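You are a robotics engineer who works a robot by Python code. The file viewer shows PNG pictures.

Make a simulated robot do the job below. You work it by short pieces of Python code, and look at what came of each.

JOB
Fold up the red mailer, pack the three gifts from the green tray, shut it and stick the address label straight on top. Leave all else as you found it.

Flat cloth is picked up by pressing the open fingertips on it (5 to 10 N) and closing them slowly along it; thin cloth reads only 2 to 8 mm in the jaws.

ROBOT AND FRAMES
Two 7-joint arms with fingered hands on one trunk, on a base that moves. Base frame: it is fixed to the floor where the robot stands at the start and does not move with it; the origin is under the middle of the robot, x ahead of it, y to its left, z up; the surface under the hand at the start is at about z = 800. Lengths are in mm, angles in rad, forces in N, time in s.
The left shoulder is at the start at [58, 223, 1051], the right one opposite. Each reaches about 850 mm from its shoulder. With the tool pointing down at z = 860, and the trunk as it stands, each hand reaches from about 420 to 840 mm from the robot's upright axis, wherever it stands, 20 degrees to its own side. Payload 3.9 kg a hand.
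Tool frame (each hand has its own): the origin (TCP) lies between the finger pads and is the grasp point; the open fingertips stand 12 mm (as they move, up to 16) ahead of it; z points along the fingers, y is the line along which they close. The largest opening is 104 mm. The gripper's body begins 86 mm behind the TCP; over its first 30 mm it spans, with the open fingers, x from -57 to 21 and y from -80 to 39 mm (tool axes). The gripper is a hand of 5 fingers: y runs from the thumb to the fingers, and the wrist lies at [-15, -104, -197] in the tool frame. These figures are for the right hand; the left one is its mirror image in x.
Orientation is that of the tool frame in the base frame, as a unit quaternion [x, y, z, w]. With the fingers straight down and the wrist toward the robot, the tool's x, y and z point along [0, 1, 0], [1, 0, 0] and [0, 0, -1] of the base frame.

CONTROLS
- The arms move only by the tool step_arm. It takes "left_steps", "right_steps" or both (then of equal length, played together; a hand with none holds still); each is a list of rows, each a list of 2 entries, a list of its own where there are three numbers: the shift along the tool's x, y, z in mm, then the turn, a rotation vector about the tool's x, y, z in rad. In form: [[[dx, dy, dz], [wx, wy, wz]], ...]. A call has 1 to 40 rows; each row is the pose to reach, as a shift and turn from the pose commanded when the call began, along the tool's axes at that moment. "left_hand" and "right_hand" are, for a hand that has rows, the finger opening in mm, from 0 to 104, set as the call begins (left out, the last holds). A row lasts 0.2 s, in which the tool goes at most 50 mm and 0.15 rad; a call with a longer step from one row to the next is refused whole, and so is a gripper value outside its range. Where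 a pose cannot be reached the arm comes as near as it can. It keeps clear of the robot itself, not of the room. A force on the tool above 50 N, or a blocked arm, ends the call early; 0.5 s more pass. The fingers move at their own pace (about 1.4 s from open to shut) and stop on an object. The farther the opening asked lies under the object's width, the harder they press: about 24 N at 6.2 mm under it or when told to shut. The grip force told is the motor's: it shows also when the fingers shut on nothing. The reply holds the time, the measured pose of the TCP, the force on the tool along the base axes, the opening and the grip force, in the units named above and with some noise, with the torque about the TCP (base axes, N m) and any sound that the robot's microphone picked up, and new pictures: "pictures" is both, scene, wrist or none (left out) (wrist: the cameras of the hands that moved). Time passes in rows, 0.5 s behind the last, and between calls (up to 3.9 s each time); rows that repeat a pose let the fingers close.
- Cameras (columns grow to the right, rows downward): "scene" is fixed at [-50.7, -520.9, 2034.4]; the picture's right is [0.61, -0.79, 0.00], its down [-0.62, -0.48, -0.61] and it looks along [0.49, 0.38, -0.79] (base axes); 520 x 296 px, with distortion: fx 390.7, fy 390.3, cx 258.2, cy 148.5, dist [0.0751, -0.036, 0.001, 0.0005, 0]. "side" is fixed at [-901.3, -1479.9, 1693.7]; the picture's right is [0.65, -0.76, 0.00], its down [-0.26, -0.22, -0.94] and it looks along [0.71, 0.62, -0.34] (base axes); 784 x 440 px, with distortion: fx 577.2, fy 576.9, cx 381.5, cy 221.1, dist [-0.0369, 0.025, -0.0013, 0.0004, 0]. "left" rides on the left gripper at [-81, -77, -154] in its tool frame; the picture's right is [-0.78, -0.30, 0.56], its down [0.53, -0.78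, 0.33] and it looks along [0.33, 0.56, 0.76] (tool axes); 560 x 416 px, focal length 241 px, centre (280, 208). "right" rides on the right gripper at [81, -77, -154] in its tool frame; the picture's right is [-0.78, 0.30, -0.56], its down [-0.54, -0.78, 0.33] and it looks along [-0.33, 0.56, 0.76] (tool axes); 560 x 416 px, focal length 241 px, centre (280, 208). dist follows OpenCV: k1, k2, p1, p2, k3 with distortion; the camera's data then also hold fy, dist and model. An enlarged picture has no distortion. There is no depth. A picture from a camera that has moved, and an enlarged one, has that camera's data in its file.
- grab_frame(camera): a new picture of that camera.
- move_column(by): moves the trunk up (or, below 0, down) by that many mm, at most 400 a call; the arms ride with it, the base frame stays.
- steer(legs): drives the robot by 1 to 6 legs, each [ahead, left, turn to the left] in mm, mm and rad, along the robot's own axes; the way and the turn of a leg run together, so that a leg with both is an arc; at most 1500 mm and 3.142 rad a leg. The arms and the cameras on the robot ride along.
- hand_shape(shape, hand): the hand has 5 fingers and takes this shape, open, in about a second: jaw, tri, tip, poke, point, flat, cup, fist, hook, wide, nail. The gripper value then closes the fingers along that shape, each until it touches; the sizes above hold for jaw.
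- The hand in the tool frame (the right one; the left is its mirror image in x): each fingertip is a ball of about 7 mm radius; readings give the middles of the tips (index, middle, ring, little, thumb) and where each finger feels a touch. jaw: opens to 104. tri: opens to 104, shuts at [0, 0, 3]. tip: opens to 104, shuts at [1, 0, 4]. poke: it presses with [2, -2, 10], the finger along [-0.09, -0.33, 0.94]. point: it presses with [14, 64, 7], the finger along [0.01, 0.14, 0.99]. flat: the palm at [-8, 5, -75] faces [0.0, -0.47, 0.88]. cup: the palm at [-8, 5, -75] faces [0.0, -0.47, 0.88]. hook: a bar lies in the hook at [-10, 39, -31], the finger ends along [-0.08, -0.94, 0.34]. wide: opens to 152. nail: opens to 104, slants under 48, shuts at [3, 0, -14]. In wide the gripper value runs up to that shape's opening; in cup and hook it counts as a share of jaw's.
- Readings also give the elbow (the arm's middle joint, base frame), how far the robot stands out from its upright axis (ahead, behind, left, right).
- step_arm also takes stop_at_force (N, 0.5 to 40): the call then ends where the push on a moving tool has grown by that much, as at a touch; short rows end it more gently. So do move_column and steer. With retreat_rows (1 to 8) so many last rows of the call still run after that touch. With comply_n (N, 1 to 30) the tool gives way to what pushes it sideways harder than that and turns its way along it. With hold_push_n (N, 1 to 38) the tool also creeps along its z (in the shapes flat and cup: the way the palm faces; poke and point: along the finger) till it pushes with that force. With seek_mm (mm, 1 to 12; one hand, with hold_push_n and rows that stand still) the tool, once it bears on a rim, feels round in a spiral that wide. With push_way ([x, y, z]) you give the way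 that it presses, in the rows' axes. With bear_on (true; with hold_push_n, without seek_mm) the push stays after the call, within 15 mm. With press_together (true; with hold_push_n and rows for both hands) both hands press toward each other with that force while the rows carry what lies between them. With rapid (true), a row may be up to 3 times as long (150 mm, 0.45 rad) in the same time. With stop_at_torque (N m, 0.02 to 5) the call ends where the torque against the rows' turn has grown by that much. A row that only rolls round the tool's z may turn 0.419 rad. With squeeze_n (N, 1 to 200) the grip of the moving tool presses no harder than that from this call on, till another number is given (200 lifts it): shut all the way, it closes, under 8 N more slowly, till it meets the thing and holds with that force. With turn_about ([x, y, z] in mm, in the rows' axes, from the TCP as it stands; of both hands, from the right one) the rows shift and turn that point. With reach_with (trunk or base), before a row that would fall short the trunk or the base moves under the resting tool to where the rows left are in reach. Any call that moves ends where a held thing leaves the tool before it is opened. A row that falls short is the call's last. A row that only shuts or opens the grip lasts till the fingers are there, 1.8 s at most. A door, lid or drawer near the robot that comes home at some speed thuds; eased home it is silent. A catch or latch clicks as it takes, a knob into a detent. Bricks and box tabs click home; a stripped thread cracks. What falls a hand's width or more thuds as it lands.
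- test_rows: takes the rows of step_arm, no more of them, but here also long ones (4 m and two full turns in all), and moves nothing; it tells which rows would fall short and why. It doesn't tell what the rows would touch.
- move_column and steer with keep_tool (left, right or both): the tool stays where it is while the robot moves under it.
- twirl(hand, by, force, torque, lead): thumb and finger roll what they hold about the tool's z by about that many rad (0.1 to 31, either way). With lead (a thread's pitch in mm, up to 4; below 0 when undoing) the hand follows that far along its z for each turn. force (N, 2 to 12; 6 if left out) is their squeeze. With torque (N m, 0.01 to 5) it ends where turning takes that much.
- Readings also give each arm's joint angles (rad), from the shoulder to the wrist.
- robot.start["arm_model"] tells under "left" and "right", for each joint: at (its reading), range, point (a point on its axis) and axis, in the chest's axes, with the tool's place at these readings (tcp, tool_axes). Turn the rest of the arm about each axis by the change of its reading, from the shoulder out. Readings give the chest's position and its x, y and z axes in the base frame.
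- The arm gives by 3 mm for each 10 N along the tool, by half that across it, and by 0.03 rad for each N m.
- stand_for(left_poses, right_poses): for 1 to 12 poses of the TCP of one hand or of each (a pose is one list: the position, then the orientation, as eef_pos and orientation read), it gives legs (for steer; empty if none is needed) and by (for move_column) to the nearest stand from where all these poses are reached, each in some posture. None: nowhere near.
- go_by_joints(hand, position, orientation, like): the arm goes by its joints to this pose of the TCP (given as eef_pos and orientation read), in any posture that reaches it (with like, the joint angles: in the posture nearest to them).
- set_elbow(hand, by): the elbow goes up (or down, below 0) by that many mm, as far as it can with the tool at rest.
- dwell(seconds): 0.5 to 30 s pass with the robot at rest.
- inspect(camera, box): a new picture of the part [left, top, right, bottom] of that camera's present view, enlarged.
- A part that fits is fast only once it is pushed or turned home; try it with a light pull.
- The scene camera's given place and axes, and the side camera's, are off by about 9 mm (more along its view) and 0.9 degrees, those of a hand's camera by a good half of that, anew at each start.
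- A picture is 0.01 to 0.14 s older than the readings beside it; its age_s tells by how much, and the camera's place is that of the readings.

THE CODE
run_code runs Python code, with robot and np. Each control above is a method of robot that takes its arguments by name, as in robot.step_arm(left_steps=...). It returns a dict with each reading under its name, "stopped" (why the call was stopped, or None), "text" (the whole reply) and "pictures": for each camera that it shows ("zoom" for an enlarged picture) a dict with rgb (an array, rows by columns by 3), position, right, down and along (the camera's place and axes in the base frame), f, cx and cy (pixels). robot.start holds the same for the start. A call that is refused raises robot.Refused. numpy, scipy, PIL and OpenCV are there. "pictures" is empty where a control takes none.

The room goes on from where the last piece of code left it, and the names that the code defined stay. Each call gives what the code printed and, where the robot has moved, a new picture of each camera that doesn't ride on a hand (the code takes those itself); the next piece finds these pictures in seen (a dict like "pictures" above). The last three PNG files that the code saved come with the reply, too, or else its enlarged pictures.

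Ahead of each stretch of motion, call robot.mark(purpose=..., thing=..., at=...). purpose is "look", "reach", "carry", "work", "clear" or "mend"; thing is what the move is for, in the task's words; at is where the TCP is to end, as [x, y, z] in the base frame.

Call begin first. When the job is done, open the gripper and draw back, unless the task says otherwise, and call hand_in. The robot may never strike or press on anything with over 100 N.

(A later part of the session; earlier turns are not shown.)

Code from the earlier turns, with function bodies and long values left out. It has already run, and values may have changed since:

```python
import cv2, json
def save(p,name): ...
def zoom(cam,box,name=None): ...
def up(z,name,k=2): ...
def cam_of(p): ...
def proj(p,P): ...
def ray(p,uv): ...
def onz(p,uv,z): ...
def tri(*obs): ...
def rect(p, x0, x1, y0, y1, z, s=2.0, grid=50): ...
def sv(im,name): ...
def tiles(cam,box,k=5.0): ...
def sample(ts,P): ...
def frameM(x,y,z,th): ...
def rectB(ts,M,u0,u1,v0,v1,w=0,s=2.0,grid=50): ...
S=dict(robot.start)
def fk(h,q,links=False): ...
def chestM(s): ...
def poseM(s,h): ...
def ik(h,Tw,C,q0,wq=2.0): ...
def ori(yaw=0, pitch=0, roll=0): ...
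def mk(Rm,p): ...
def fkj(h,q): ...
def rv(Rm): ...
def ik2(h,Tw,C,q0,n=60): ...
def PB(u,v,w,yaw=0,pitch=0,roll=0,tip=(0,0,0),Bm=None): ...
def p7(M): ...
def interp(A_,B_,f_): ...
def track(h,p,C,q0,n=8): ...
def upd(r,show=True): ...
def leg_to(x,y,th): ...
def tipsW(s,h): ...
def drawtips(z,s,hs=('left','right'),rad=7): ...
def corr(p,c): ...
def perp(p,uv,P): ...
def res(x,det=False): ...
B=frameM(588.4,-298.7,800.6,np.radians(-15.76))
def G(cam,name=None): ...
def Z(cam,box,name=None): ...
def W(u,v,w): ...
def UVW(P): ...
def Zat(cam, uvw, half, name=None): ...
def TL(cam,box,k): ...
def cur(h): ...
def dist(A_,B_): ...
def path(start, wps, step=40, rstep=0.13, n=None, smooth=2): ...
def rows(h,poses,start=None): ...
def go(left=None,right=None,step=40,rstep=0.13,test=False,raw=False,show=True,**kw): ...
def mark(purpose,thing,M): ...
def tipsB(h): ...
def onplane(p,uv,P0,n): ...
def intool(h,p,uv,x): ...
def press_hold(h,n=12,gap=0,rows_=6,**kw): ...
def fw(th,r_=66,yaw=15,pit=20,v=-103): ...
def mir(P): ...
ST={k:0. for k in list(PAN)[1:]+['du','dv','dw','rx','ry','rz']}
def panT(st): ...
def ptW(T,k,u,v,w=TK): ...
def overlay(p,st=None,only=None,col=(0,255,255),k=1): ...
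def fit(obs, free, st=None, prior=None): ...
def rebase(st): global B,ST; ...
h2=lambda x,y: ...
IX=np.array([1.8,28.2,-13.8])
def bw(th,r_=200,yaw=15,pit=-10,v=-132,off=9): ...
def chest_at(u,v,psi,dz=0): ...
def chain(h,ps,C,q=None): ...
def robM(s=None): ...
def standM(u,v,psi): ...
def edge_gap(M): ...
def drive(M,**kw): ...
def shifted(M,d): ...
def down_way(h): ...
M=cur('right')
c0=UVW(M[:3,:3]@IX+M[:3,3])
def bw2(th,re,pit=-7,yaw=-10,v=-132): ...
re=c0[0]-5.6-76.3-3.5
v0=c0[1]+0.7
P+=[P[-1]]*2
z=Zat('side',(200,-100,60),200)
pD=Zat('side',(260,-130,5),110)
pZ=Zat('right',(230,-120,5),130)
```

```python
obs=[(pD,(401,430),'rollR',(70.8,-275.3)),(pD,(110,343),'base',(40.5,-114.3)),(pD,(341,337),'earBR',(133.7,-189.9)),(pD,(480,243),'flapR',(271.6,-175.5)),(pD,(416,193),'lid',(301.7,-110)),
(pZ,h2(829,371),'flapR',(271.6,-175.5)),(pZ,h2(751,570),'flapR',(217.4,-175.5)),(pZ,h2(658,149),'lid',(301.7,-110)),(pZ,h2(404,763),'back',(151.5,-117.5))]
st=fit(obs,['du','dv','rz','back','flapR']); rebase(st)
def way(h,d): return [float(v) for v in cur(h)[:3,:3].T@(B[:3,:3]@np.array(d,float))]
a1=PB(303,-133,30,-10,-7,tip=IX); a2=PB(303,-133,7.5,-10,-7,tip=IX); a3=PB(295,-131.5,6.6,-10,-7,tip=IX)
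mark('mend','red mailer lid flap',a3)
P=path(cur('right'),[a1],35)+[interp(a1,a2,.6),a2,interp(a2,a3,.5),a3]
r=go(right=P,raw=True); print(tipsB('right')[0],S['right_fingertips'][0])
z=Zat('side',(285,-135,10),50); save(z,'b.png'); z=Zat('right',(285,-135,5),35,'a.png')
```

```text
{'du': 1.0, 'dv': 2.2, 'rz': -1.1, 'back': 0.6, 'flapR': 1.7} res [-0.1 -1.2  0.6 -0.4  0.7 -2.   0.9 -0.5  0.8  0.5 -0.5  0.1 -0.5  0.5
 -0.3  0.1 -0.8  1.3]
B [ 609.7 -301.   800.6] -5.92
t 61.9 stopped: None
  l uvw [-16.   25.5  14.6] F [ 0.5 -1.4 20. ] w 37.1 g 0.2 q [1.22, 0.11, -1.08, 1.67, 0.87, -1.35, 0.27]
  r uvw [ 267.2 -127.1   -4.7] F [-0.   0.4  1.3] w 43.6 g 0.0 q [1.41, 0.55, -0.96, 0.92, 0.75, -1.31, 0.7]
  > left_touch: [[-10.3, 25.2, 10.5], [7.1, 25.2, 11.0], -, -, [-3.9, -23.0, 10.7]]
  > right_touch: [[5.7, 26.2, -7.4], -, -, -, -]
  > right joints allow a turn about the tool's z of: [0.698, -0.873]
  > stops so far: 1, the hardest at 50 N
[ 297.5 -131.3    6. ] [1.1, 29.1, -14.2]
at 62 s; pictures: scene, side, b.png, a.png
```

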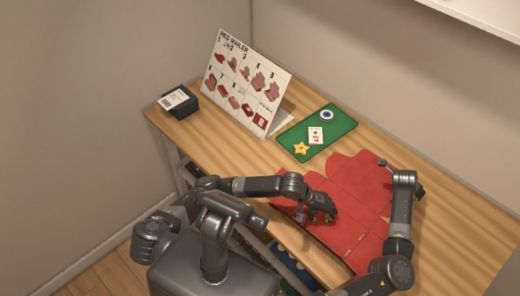

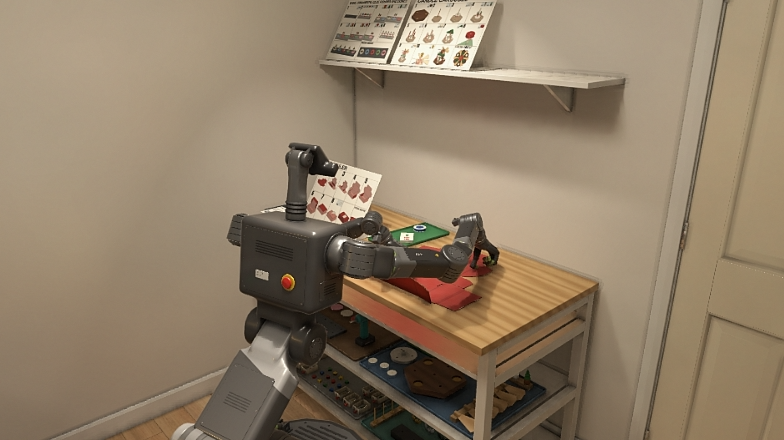

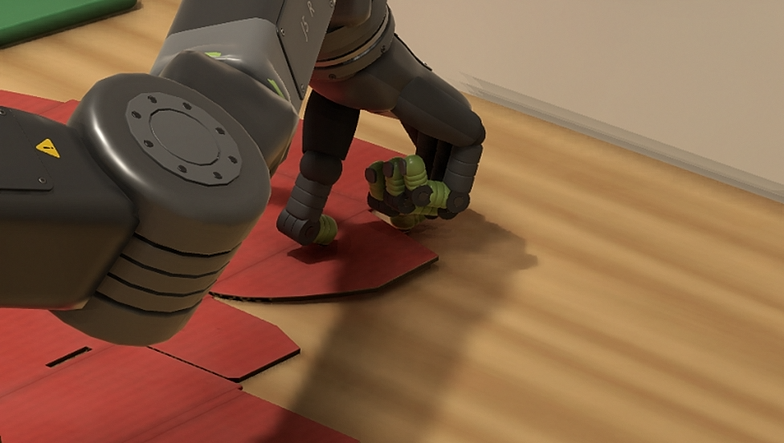

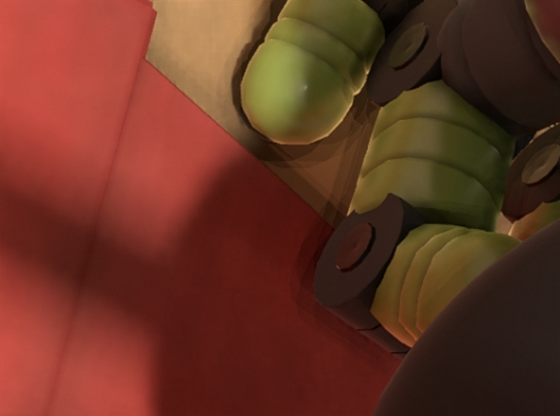

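```python
M=cur('right'); c0=UVW(M[:3,:3]@IX+M[:3,3]); print(c0)
re=c0[0]-5.6-76.3; v0=c0[1]
def bw3(th):
    t=np.radians(th); p=re*np.array([np.cos(t)-1,np.sin(t)])
    return PB(c0[0]+p[0],v0,c0[2]+p[1],-10+.1*th,-7-.2*th,tip=IX)
P=[M]*5+[bw3(t) for t in(0.5,1.5,3,5,7.5,10,13,16,19,22,25,28,30)]
mark('work','red mailer back wall and lid',P[-1])
r=go(right=P,raw=True,hold_push_n=5,push_way=way('right',(-.9,.43,0))); print(tipsB('right')[0],S['right_fingertips'][0])
z=Zat('side',(200,-100,60),200); save(z,'b.png'); G('right','a.png')
```

```text
[ 296.69714699 -130.40976173    5.66383966]
t 66.0 stopped: None
  l uvw [-16.   25.5  14.6] F [-0.6 -1.4 20.5] w 37.2 g 0.0 q [1.22, 0.11, -1.08, 1.67, 0.87, -1.35, 0.27]
  r uvw [ 220.1 -120.5  107.2] F [ 0.5  0.6 -1.2] w 43.8 g 0.0 q [1.55, 0.59, -0.89, 1.07, 0.86, -1.66, 0.65]
  > left_touch: [[-10.0, 24.2, 11.6], [6.9, 25.0, 11.5], -, -, [-3.9, -23.0, 11.5]]
  > right joints allow a turn about the tool's z of: [1.047, -1.222]
  > stops so far: 1, the hardest at 50 N
[ 251.5 -123.3  114.4] [1.1, 29.1, -14.2]
at 66 s; pictures: scene, side, b.png, a.png
```

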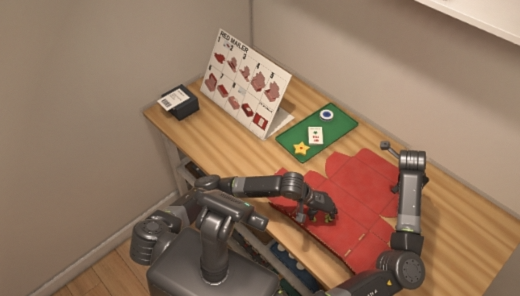

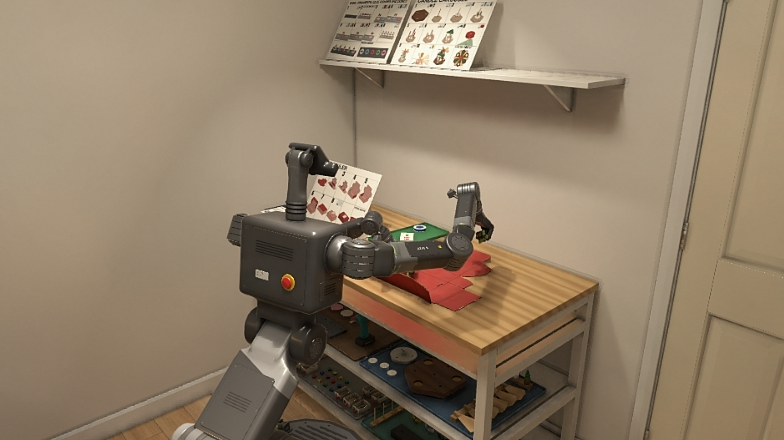

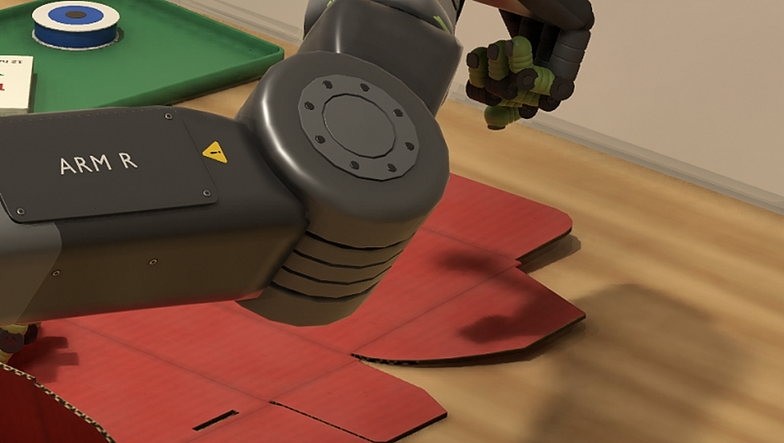

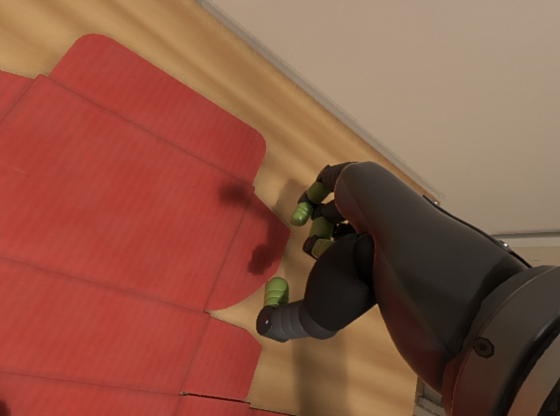

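```python
pD=Zat('side',(260,-130,5),110); sv(np.vstack([overlay(pD),pD['rgb']]),'a.png')
pZ=Zat('right',(230,-120,5),130); sv(overlay(pZ,k=2),'c.png')
```

```text
at 66 s; pictures: a.png, c.png
```

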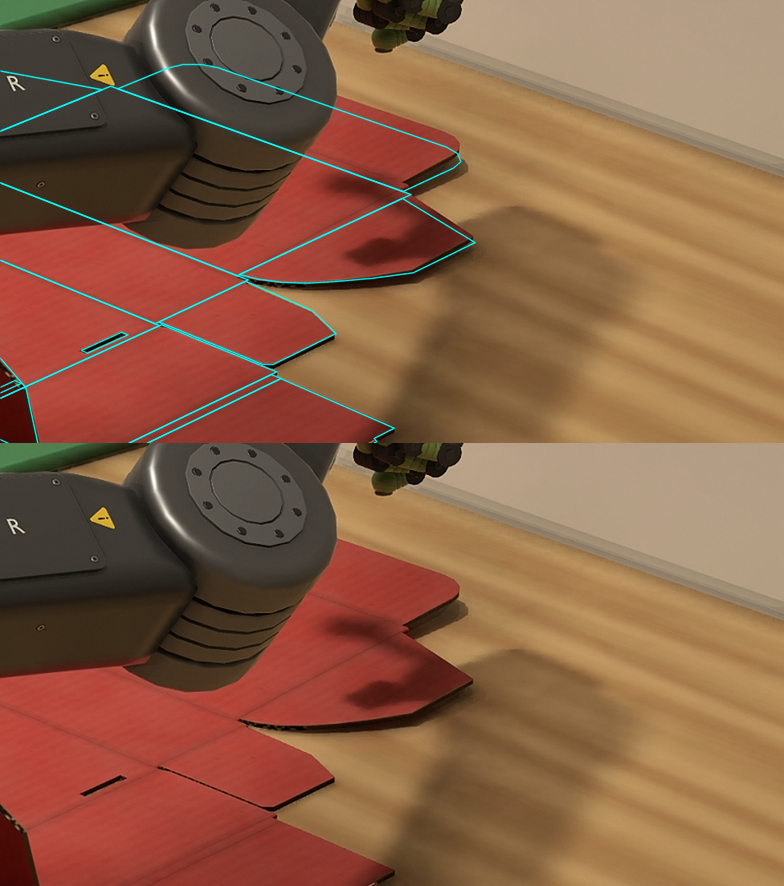

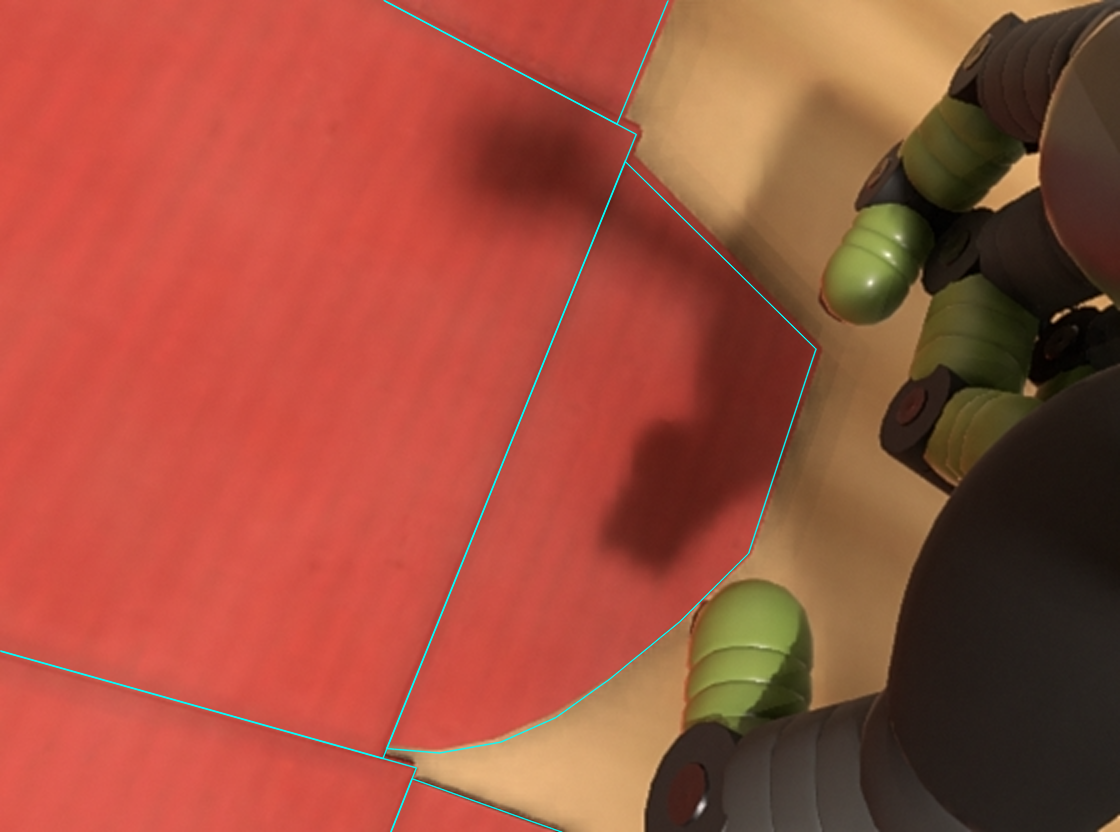

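```python
ST['back']=1.6; ST['flapR']=0.5
a1=PB(302,-133,30,-10,-7,tip=IX); a2=PB(301,-133,7.5,-10,-7,tip=IX); a3=PB(293,-130,6.6,-10,-7,tip=IX)
mark('mend','red mailer lid flap',a3)
P=path(cur('right'),[a1],35)+[interp(a1,a2,.6),a2,interp(a2,a3,.5),a3]
r=go(right=P,raw=True); print(tipsB('right')[0],S['right_fingertips'][0])
M=cur('right'); c0=UVW(M[:3,:3]@IX+M[:3,3])
P=[M]*5+[bw3(t) for t in(0.5,1.5,3,4.5,6,7.5,9)]; P+=[P[-1]]
mark('work','red mailer back wall and lid',P[-1])
r=go(right=P,raw=True,hold_push_n=9,push_way=way('right',(-.9,.43,0))); print(tipsB('right')[0],S['right_fingertips'][0])
z=Zat('side',(260,-130,30),90); save(z,'b.png'); z=Zat('right',(280,-125,35),40,'a.png')
```

```text
t 68.0 stopped: None
  l uvw [-16.   25.5  14.6] F [ 0.1 -0.8 19.6] w 37.2 g 0.3 q [1.22, 0.11, -1.08, 1.67, 0.87, -1.35, 0.27]
  r uvw [ 262.1 -127.7   -4.4] F [ 0.3 -0.1  1. ] w 43.8 g 0.0 q [1.39, 0.55, -0.91, 0.94, 0.72, -1.34, 0.69]
  > left_touch: [[-10.1, 24.9, 11.2], [7.3, 25.1, 11.0], -, -, [-4.5, -23.6, 11.8]]
  > right joints allow a turn about the tool's z of: [0.873, -1.047]
  > stops so far: 1, the hardest at 50 N
[ 292.5 -131.8    6.1] [1.1, 29.1, -14.2]
t 70.9 stopped: None
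  l uvw [-16.2  25.4  14.6] F [-1.8 -0.4 19.7] w 37.5 g 0.2 q [1.22, 0.11, -1.08, 1.67, 0.87, -1.36, 0.27]
  r uvw [ 254.2 -125.3   30.5] F [ 9.  -4.1  0.9] w 43.2 g 0.0 q [1.43, 0.56, -0.89, 0.98, 0.74, -1.44, 0.68]
  > left_touch: [[-9.4, 24.8, 11.7], [7.3, 24.7, 11.2], -, -, [-3.9, -22.6, 10.8]]
  > right_touch: [[1.6, 25.1, -13.3], -, -, -, -]
  > right joints allow a turn about the tool's z of: [0.873, -1.047]
  > stops so far: 1, the hardest at 50 N
[ 284.9 -129.7   40.2] [1.1, 29.1, -14.2]
at 71 s; pictures: scene, side, b.png, a.png
```

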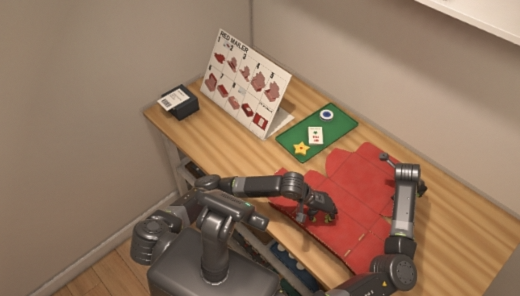

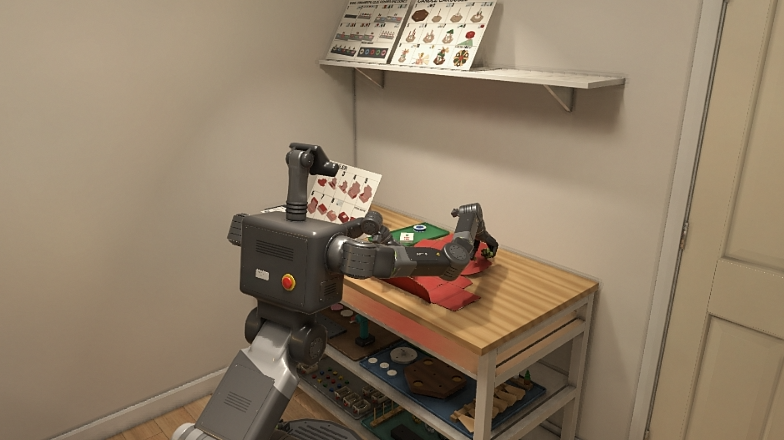

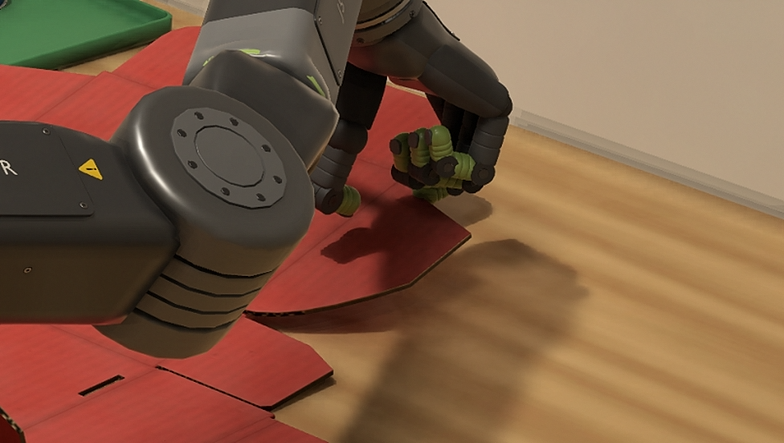

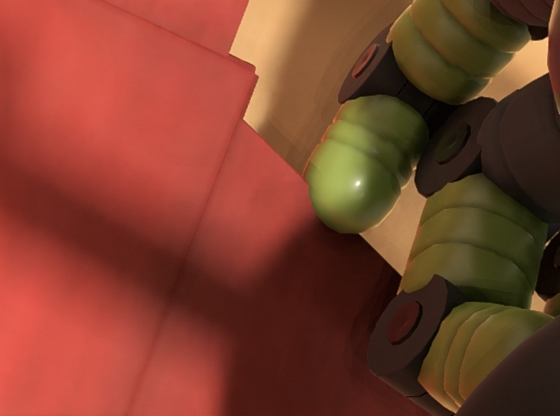

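```python
M=cur('right'); c1=UVW(M[:3,:3]@IX+M[:3,3]); e=c1[[0,2]]-[4,1]-[76.3,1.5]; re=np.linalg.norm(e); t1=np.degrees(np.arctan2(e[1],e[0])); print(c1,re,t1)
def bw4(th,dr=0):
    t=np.radians(th); p=(re+dr)*np.array([np.cos(t),np.sin(t)])+[80.3,2.5]
    return PB(p[0],c1[1],p[1],-9+.15*(th-t1),-8.8-.25*(th-t1),tip=IX)
P=[bw4(t) for t in(12,15,18.5,22,26,30,34,37.5,40)]; P+=[P[-1]]
mark('work','red mailer back wall and lid',P[-1])
r=go(right=P,raw=True,hold_push_n=8,push_way=way('right',(-.88,.4,-.25))); print(tipsB('right')[0],S['right_fingertips'][0])
z=Zat('side',(200,-100,90),200); save(z,'b.png'); z=Zat('right',tipsB('right')[0],50,'a.png')
```

```text
[ 284.04129583 -128.79547392   39.92183525] 207.14948559345504 10.407701678626607
t 73.4 stopped: None
  l uvw [-16.4  25.7  14.6] F [-0.1 -1.5 20.9] w 37.7 g 0.6 q [1.22, 0.11, -1.08, 1.67, 0.87, -1.35, 0.27]
  r uvw [ 214.5 -127.   133.4] F [-0.1 -0.8 -1. ] w 42.3 g 0.1 q [1.6, 0.56, -0.83, 0.98, 0.86, -1.73, 0.53]
  > left_touch: [[-9.9, 25.6, 10.6], [6.6, 24.8, 10.7], -, -, [-4.1, -22.9, 10.7]]
  > right joints allow a turn about the tool's z of: [1.047, -1.047]
  > stops so far: 1, the hardest at 50 N
[ 245.3 -128.2  139.4] [1.0, 27.8, -14.6]
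at 73 s; pictures: scene, side, b.png, a.png
```

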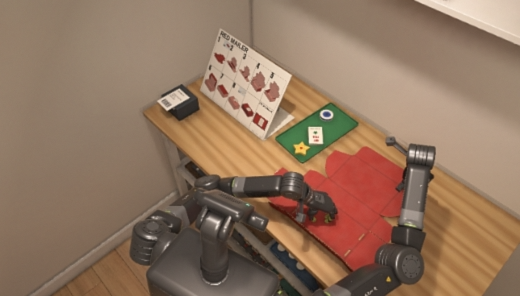

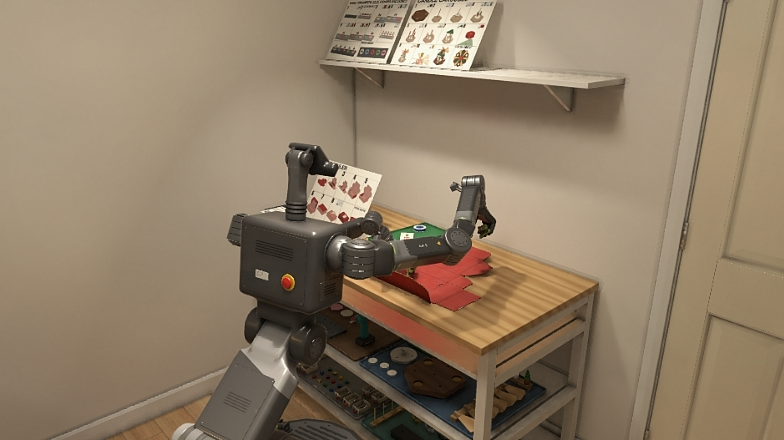

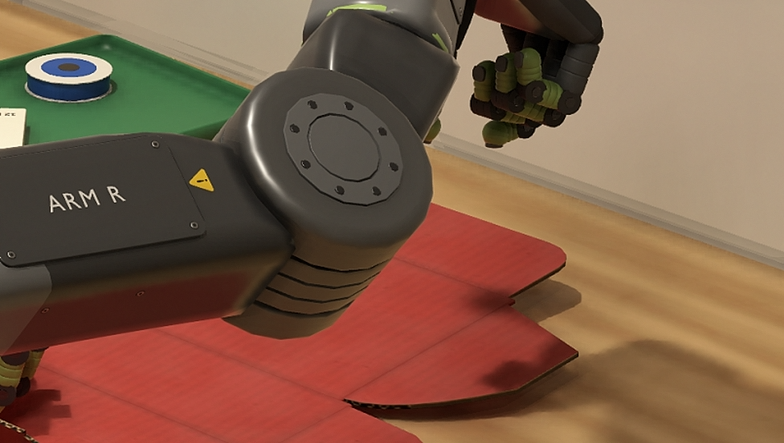

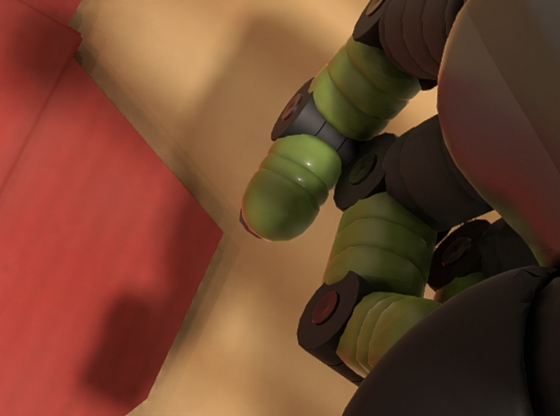

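```python
pD=Zat('side',(240,-130,15),130); sv(np.vstack([overlay(pD),pD['rgb']]),'a.png')
pZ=Zat('right',(230,-120,15),130); sv(overlay(pZ,k=2),'c.png')
```

```text
at 73 s; pictures: a.png, c.png
```

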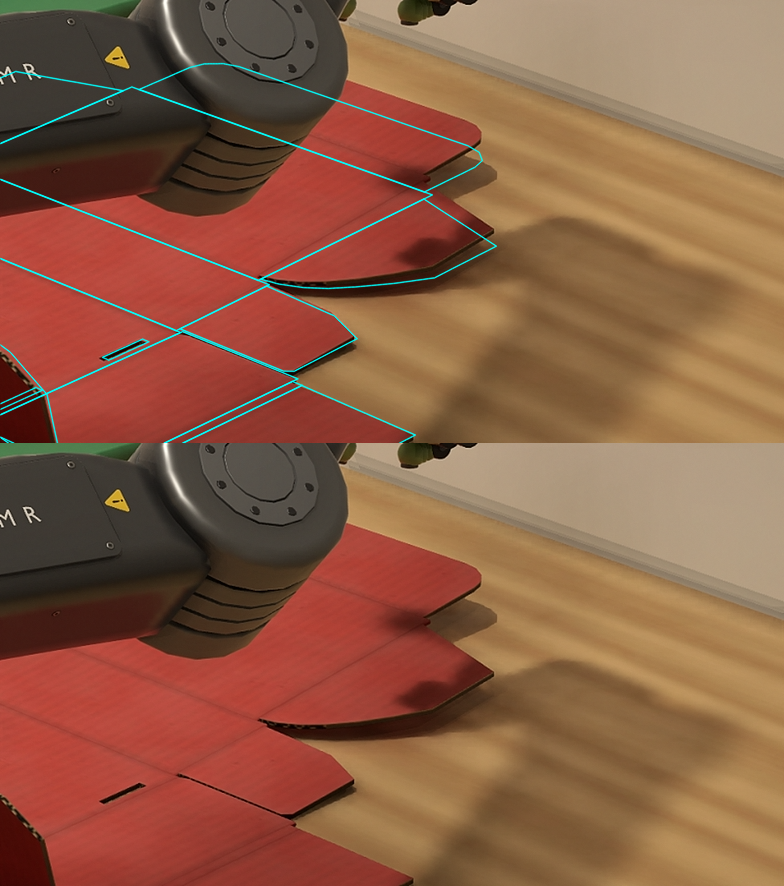

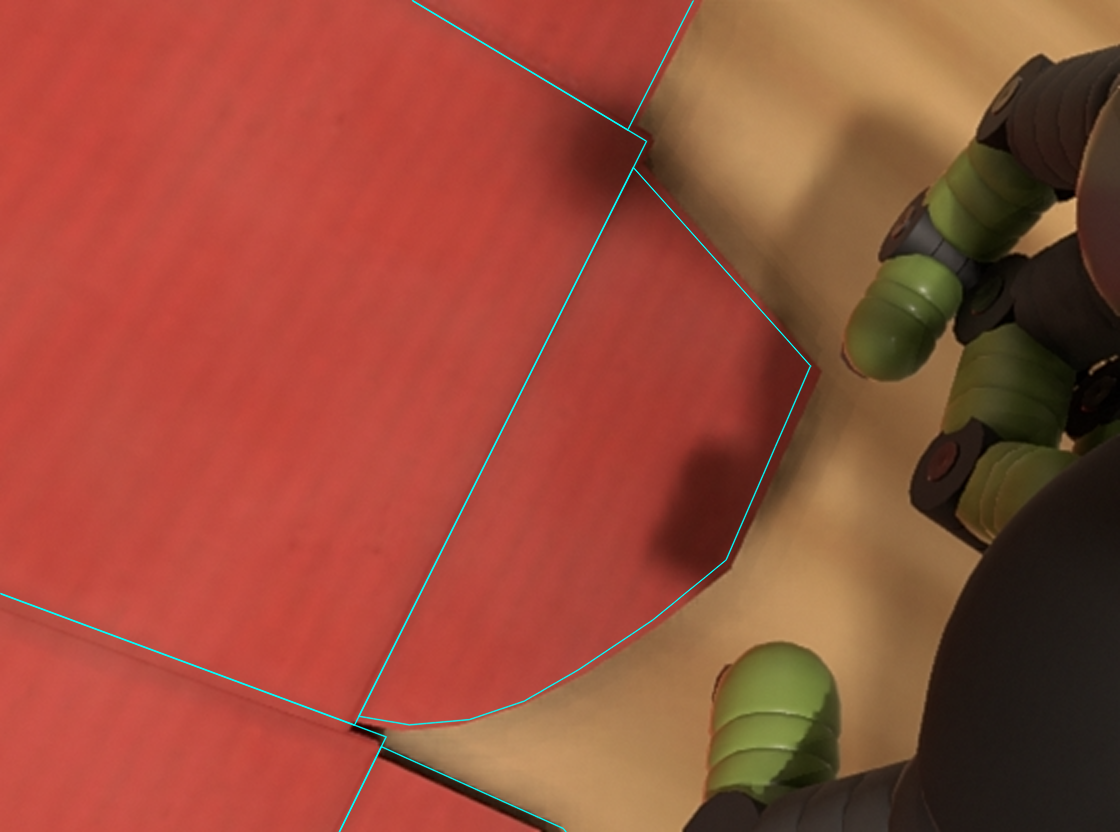

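```python
obs=[(pD,(412,437),'rollR',(70.8,-275.3)),(pD,(122,350),'base',(40.5,-114.3)),(pD,(353,338),'earBR',(133.7,-189.9)),(pD,(494,230),'flapR',(271.6,-175.5)),(pD,(430,176),'lid',(301.7,-110)),
(pZ,h2(822,371),'flapR',(271.6,-175.5)),(pZ,h2(731,568),'flapR',(217.4,-175.5)),(pZ,h2(652,137),'lid',(301.7,-110)),(pZ,h2(385,742),'back',(151.5,-117.5))]
st=fit(obs,['du','dv','rz','back','lid','flapR']); rebase(st)
for xx in(0,-2,-4): print('mid DIP',intool('right',pZ,h2(945,460),xx),'mid PIP',intool('right',pZ,h2(985,295),xx))
print(S['right_fingertips'])
z=Zat('side',UVW(cur('right')[:3,3])+[10,-10,30],55); sv(drawtips(z,S,('right',)),'a.png')
M=cur('right'); print(M[:3,:3].T@z['right'],M[:3,:3].T@z['down'],M[:3,:3].T@z['along'],((M[:3,3]-z['position'])@z['along'])/z['f'])
```

```text
{'du': -1.6, 'dv': 0.4, 'rz': 0.0, 'back': 2.2, 'lid': 3.4, 'flapR': 1.0} res [ 0.2 -0.9  0.3 -0.2  0.5 -0.1 -0.2 -0.  -0.2  0.3  0.1 -0.1 -0.2  0.1
  0.9  0.3 -1.   0.3]
B [ 608.2 -300.4  800.6] -5.87
mid DIP [ -0.    2.9 -34.1] mid PIP [ -0.   30.4 -33.4]
mid DIP [ -2.    4.8 -31.2] mid PIP [ -2.   32.9 -30.4]
mid DIP [ -4.    6.7 -28.2] mid PIP [ -4.   35.5 -27.5]
[[1.0, 27.8, -14.6], [-9.1, -3.6, -46.9], [-25.0, -6.9, -56.0], [-36.4, -7.9, -61.3], [1.2, -30.2, -14.2]]
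[-0.63209324  0.74302533 -0.21992735] [-0.25633685  0.06732319  0.96426927] [0.73125255 0.66588608 0.14793611] 0.5262841146994502
at 73 s; pictures: a.png
```

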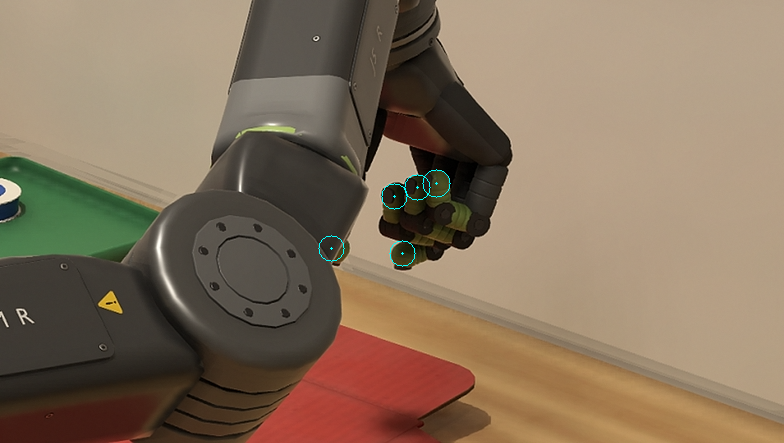

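```python
mark('mend','red mailer lid flap',cur('right'))
r=upd(robot.hand_shape(shape='hook',hand='right')); print(S['right_fingertips'])
z=Zat('side',UVW(cur('right')[:3,3])+[10,-10,30],70); sv(drawtips(z,S,('right',)),'a.png')
pR=G('right'); sv(cv2.resize(drawtips(pR,S,('right',)),None,fx=2,fy=2),'b.png')
z=Zat('scene',UVW(cur('right')[:3,3])+[0,0,50],130); sv(cv2.resize(drawtips(z,S,('right',)),None,fx=2,fy=2),'c.png')
```

```text
t 75.0 stopped: None
  l uvw [-14.6  25.2  14.6] F [-0.1 -1.  19.7] w 37.7 g 0.1 q [1.22, 0.11, -1.08, 1.67, 0.87, -1.35, 0.27]
  r uvw [ 216.1 -127.8  133.3] F [-1.  -0.3  1. ] w 40.2 g 0.1 q [1.6, 0.56, -0.83, 0.98, 0.86, -1.73, 0.53]
  > left_touch: [[-10.3, 24.8, 11.4], [6.8, 24.9, 11.4], -, -, [-3.8, -22.5, 10.7]]
  > stops so far: 1, the hardest at 50 N
[[8.4, 34.4, -16.1], [-10.5, 38.5, -9.6], [-29.3, 34.7, -14.9], [-47.8, 26.2, -28.0], [47.8, 50.8, -41.9]]
at 75 s; pictures: scene, side, a.png, b.png, c.png
```

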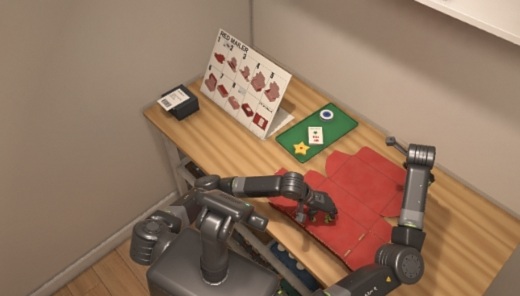

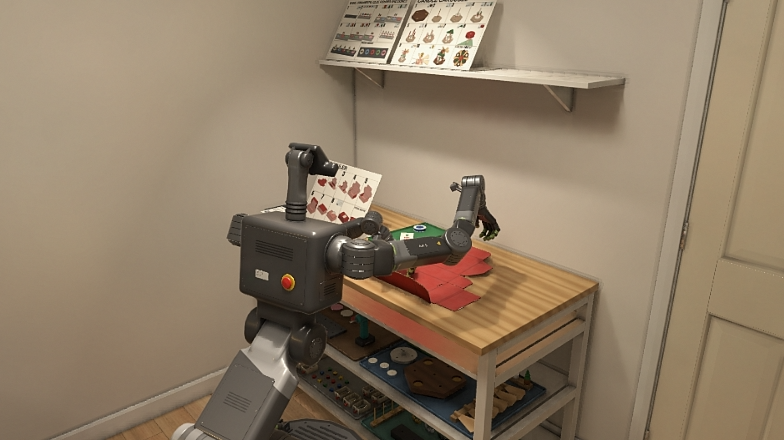

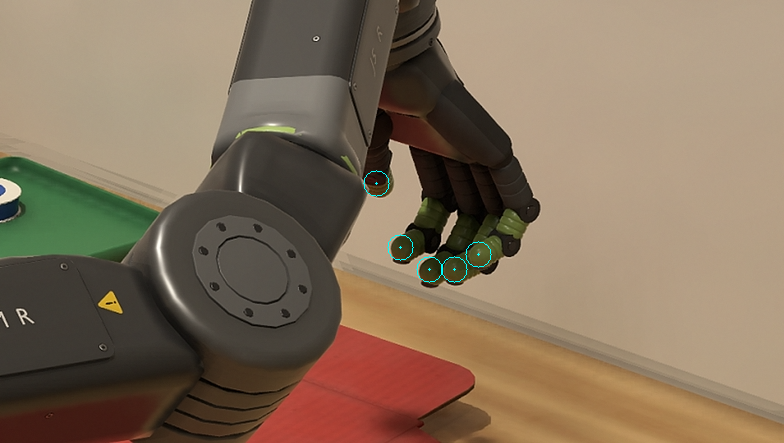

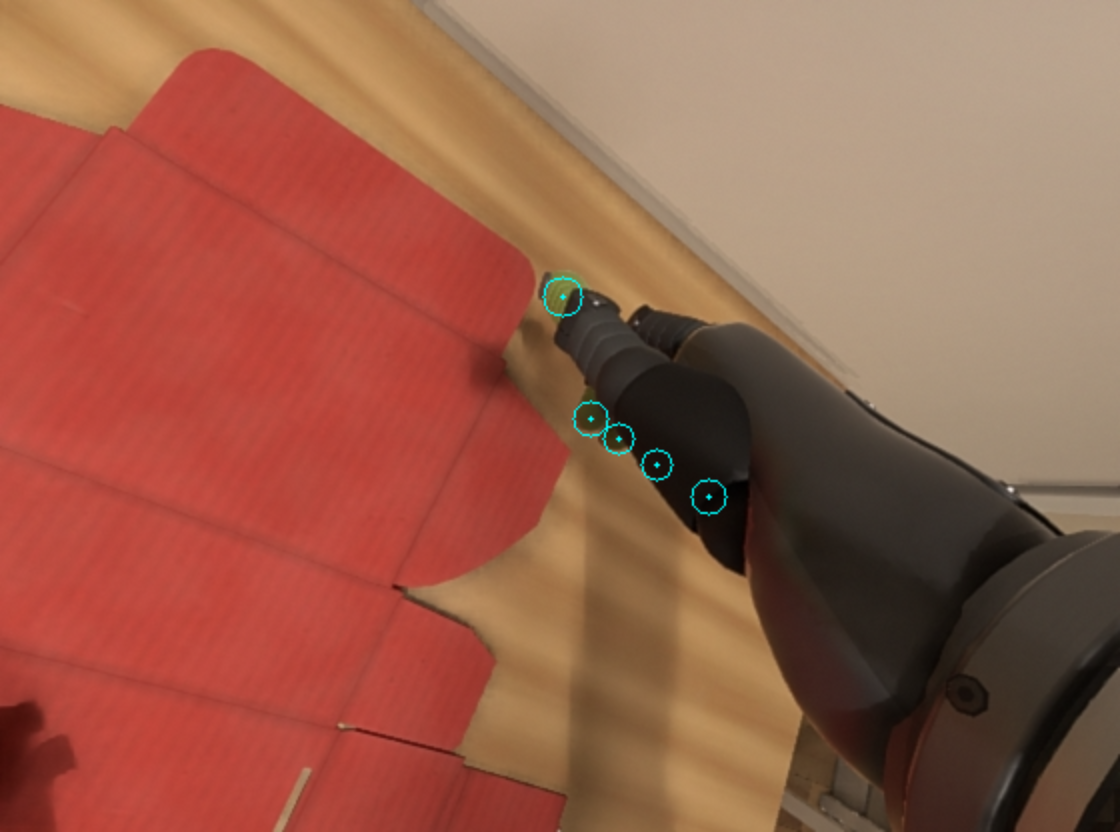

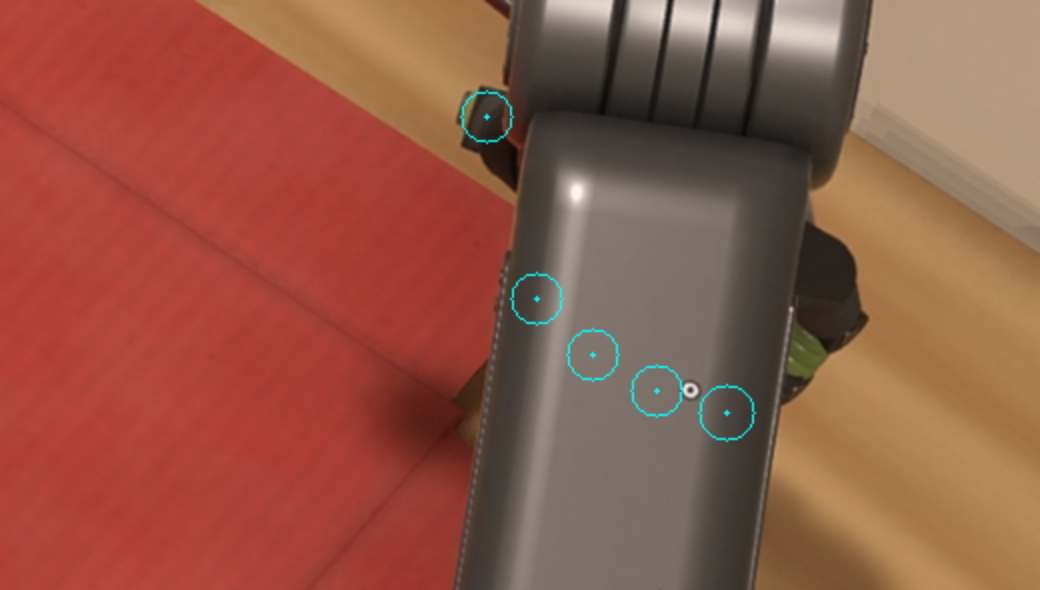

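```python
T=panT(ST); print(UVW(ptW(T,'tuck',369,-70,0)),UVW(ptW(T,'tuck',345,-70,0)))
MID=np.array([-10.5,38.5,-9.6])
a0=PB(345,-95,95,8,5,tip=MID); a1=PB(390,-78,45,10,12,tip=MID); a2=PB(388,-78,10,10,12,tip=MID); a3=PB(353,-78,9.5,10,12,tip=MID)
P=path(cur('right'),[a0,a1],35)+[interp(a1,a2,.6),a2]+[interp(a2,a3,f_) for f_ in(.25,.6,.85,1)]
go(right=P,raw=True,test=True); print(chain('right',[a0,a1,a2,a3],chestM(S)))
```

```text
[368.05786835 -70.          24.0465404 ] [344.17195552 -70.          21.70919833]
test: every row is in reach
right fingertips at the last pose, as now bent (base frame): [[944.0, -397.0, 814.0], [952.0, -415.0, 808.0], [947.0, -434.0, 813.0], [938.0, -454.0, 824.0], [952.0, -357.0, 843.0]]
[(0, np.float64(0.9)), (0, np.float64(0.6)), (0, np.float64(0.6)), (0, np.float64(0.9))]
at 75 s; pictures: scene, side
```

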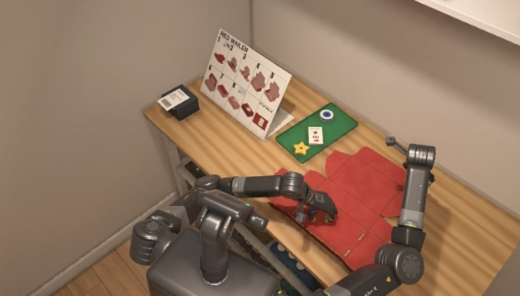

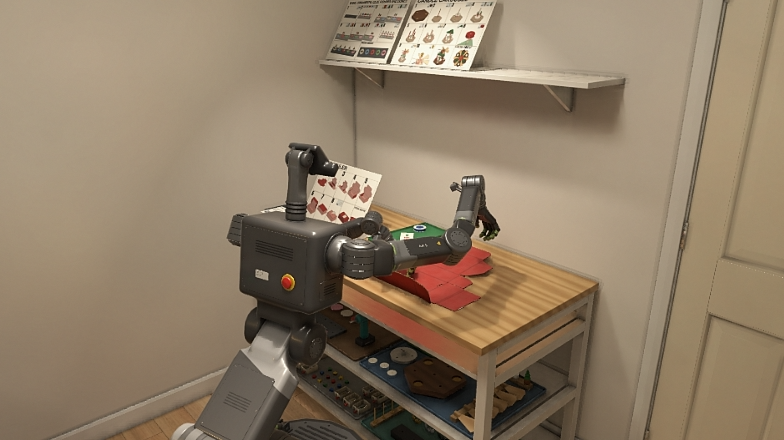

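```python
mark('reach','red mailer lid',a3)
r=go(right=P,raw=True); print(tipsB('right'))
z=Zat('side',(350,-80,25),70); save(z,'b.png'); G('right','a.png')
```

```text
t 78.0 stopped: None
  l uvw [-14.7  25.1  14.2] F [-3.5 -0.8 22.3] w 38.5 g 0.8 q [1.22, 0.11, -1.08, 1.67, 0.88, -1.36, 0.27]
  r uvw [320.3 -78.4  -7.7] F [13.  -2.3  1.3] w 40.2 g 0.2 q [1.3, 0.5, -0.86, 0.92, 0.64, -0.9, 0.44]
  > left_touch: [[-9.6, 24.3, 10.7], [6.8, 25.1, 11.3], -, -, [-6.2, -28.0, 10.8]]
  > right_touch: [[10.1, 50.1, -29.1], -, -, -, -]
  > right joints allow a turn about the tool's z of: [1.047, -0.698]
  > stops so far: 1, the hardest at 50 N
[[ 352.3  -65.4   15. ]
 [ 355.5  -82.8   10.4]
 [ 351.9 -102.    13.4]
 [ 342.3 -122.8   26. ]
 [ 351.   -23.3   42.7]]
at 78 s; pictures: scene, side, b.png, a.png
```

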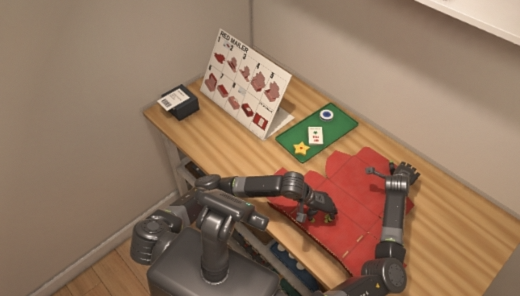

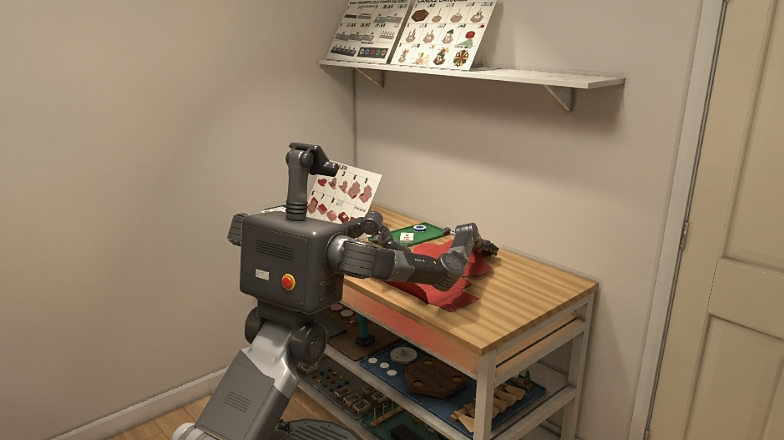

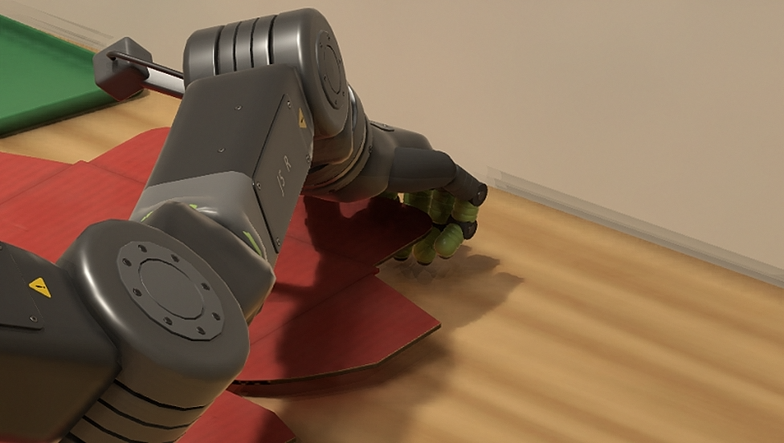

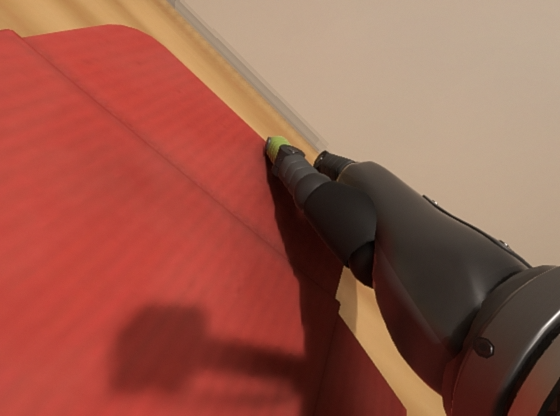

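```python
IH=np.array([8.4,34.4,-16.1])
def bh(th,r_=281,yaw=10,pit=12,v=-65,off=8.5):
    t=np.radians(th); p=np.array([76.3,1.5])+r_*np.array([np.cos(t),np.sin(t)])+off*np.array([np.sin(t),-np.cos(t)])
    return PB(p[0],v,p[1],yaw,pit,tip=IH)
wps=[bh(6,280.5)]+[bh(t,280.5-min(t,60)*.05,10,12-t*.05) for t in range(12,97,6)]
P=[bh(5,280.5)]+path(bh(5,280.5),wps,25); P+=[P[-1]]*2
go(right=P,raw=True,test=True)
mark('work','red mailer back wall and lid',P[-1])
r=go(right=P[:7],raw=True); print(tipsB('right')[0])
z=Zat('side',(200,-80,100),260); save(z,'b.png'); G('right','a.png')
```

```text
test: every row is in reach
right fingertips at the last pose, as now bent (base frame): [[655.0, -370.0, 1076.0], [656.0, -388.0, 1071.0], [651.0, -406.0, 1075.0], [641.0, -426.0, 1088.0], [659.0, -328.0, 1102.0]]
t 79.9 stopped: None
  l uvw [-16.6  24.   13.8] F [-3.4 -1.1 19.2] w 38.6 g 0.9 q [1.22, 0.11, -1.08, 1.67, 0.88, -1.36, 0.27]
  r uvw [284.5 -75.1 115.2] F [ 0.3  0.2 -0.5] w 40.2 g 0.0 q [1.44, 0.59, -0.83, 1.17, 0.72, -1.21, 0.45]
  > left_touch: [[-10.2, 24.1, 10.8], [7.7, 24.6, 10.3], -, -, [-4.8, -28.9, 11.2]]
  > right_touch: [[8.6, 34.0, -23.9], -, -, -, -]
  > right joints allow a turn about the tool's z of: [1.396, -1.047]
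  > stops so far: 1, the hardest at 50 N
[312.5 -61.3 136.6]
at 80 s; pictures: scene, side, b.png, a.png
```

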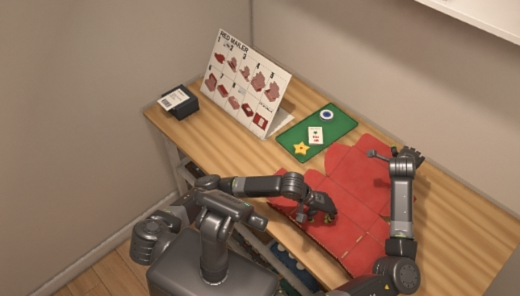

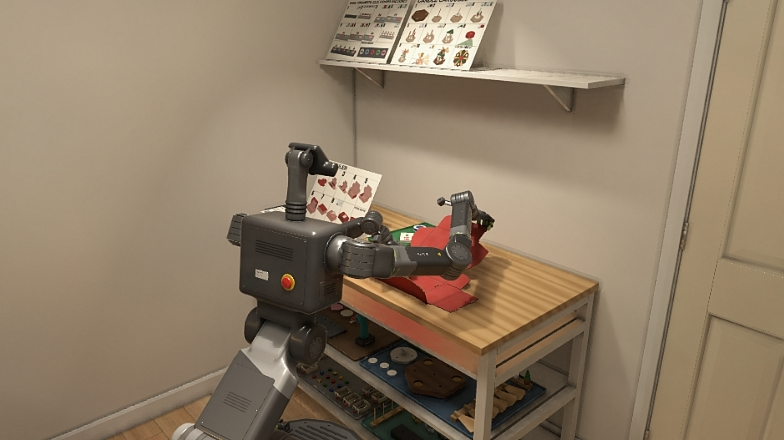

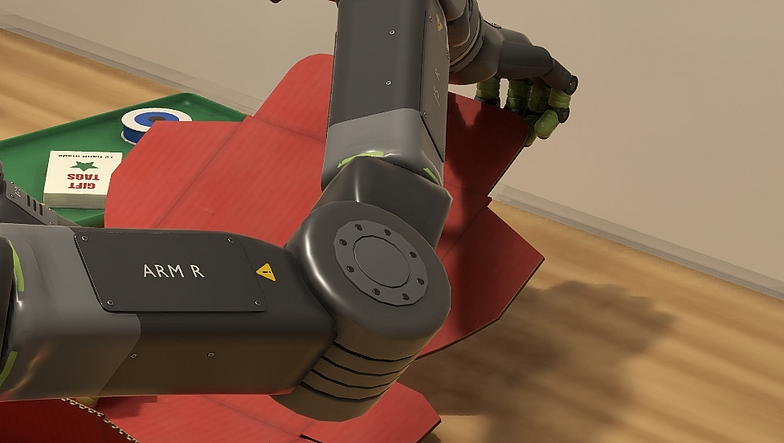

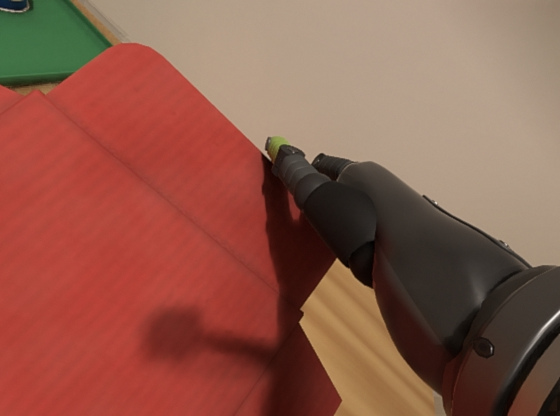

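```python
pD=Zat('side',(160,-80,70),230); pS=Zat('scene',(200,0,60),330); pR=G('right'); pL=G('left')
st=dict(ST,back=18,lid=18,tuck=5)
sv(np.vstack([overlay(pD,st),pD['rgb']]),'a.png'); sv(cv2.resize(pS['rgb'],None,fx=2,fy=2,interpolation=cv2.INTER_CUBIC),'b.png'); sv(np.hstack([pR['rgb'],pL['rgb']]),'c.png')
```

```text
at 80 s; pictures: a.png, b.png, c.png
```

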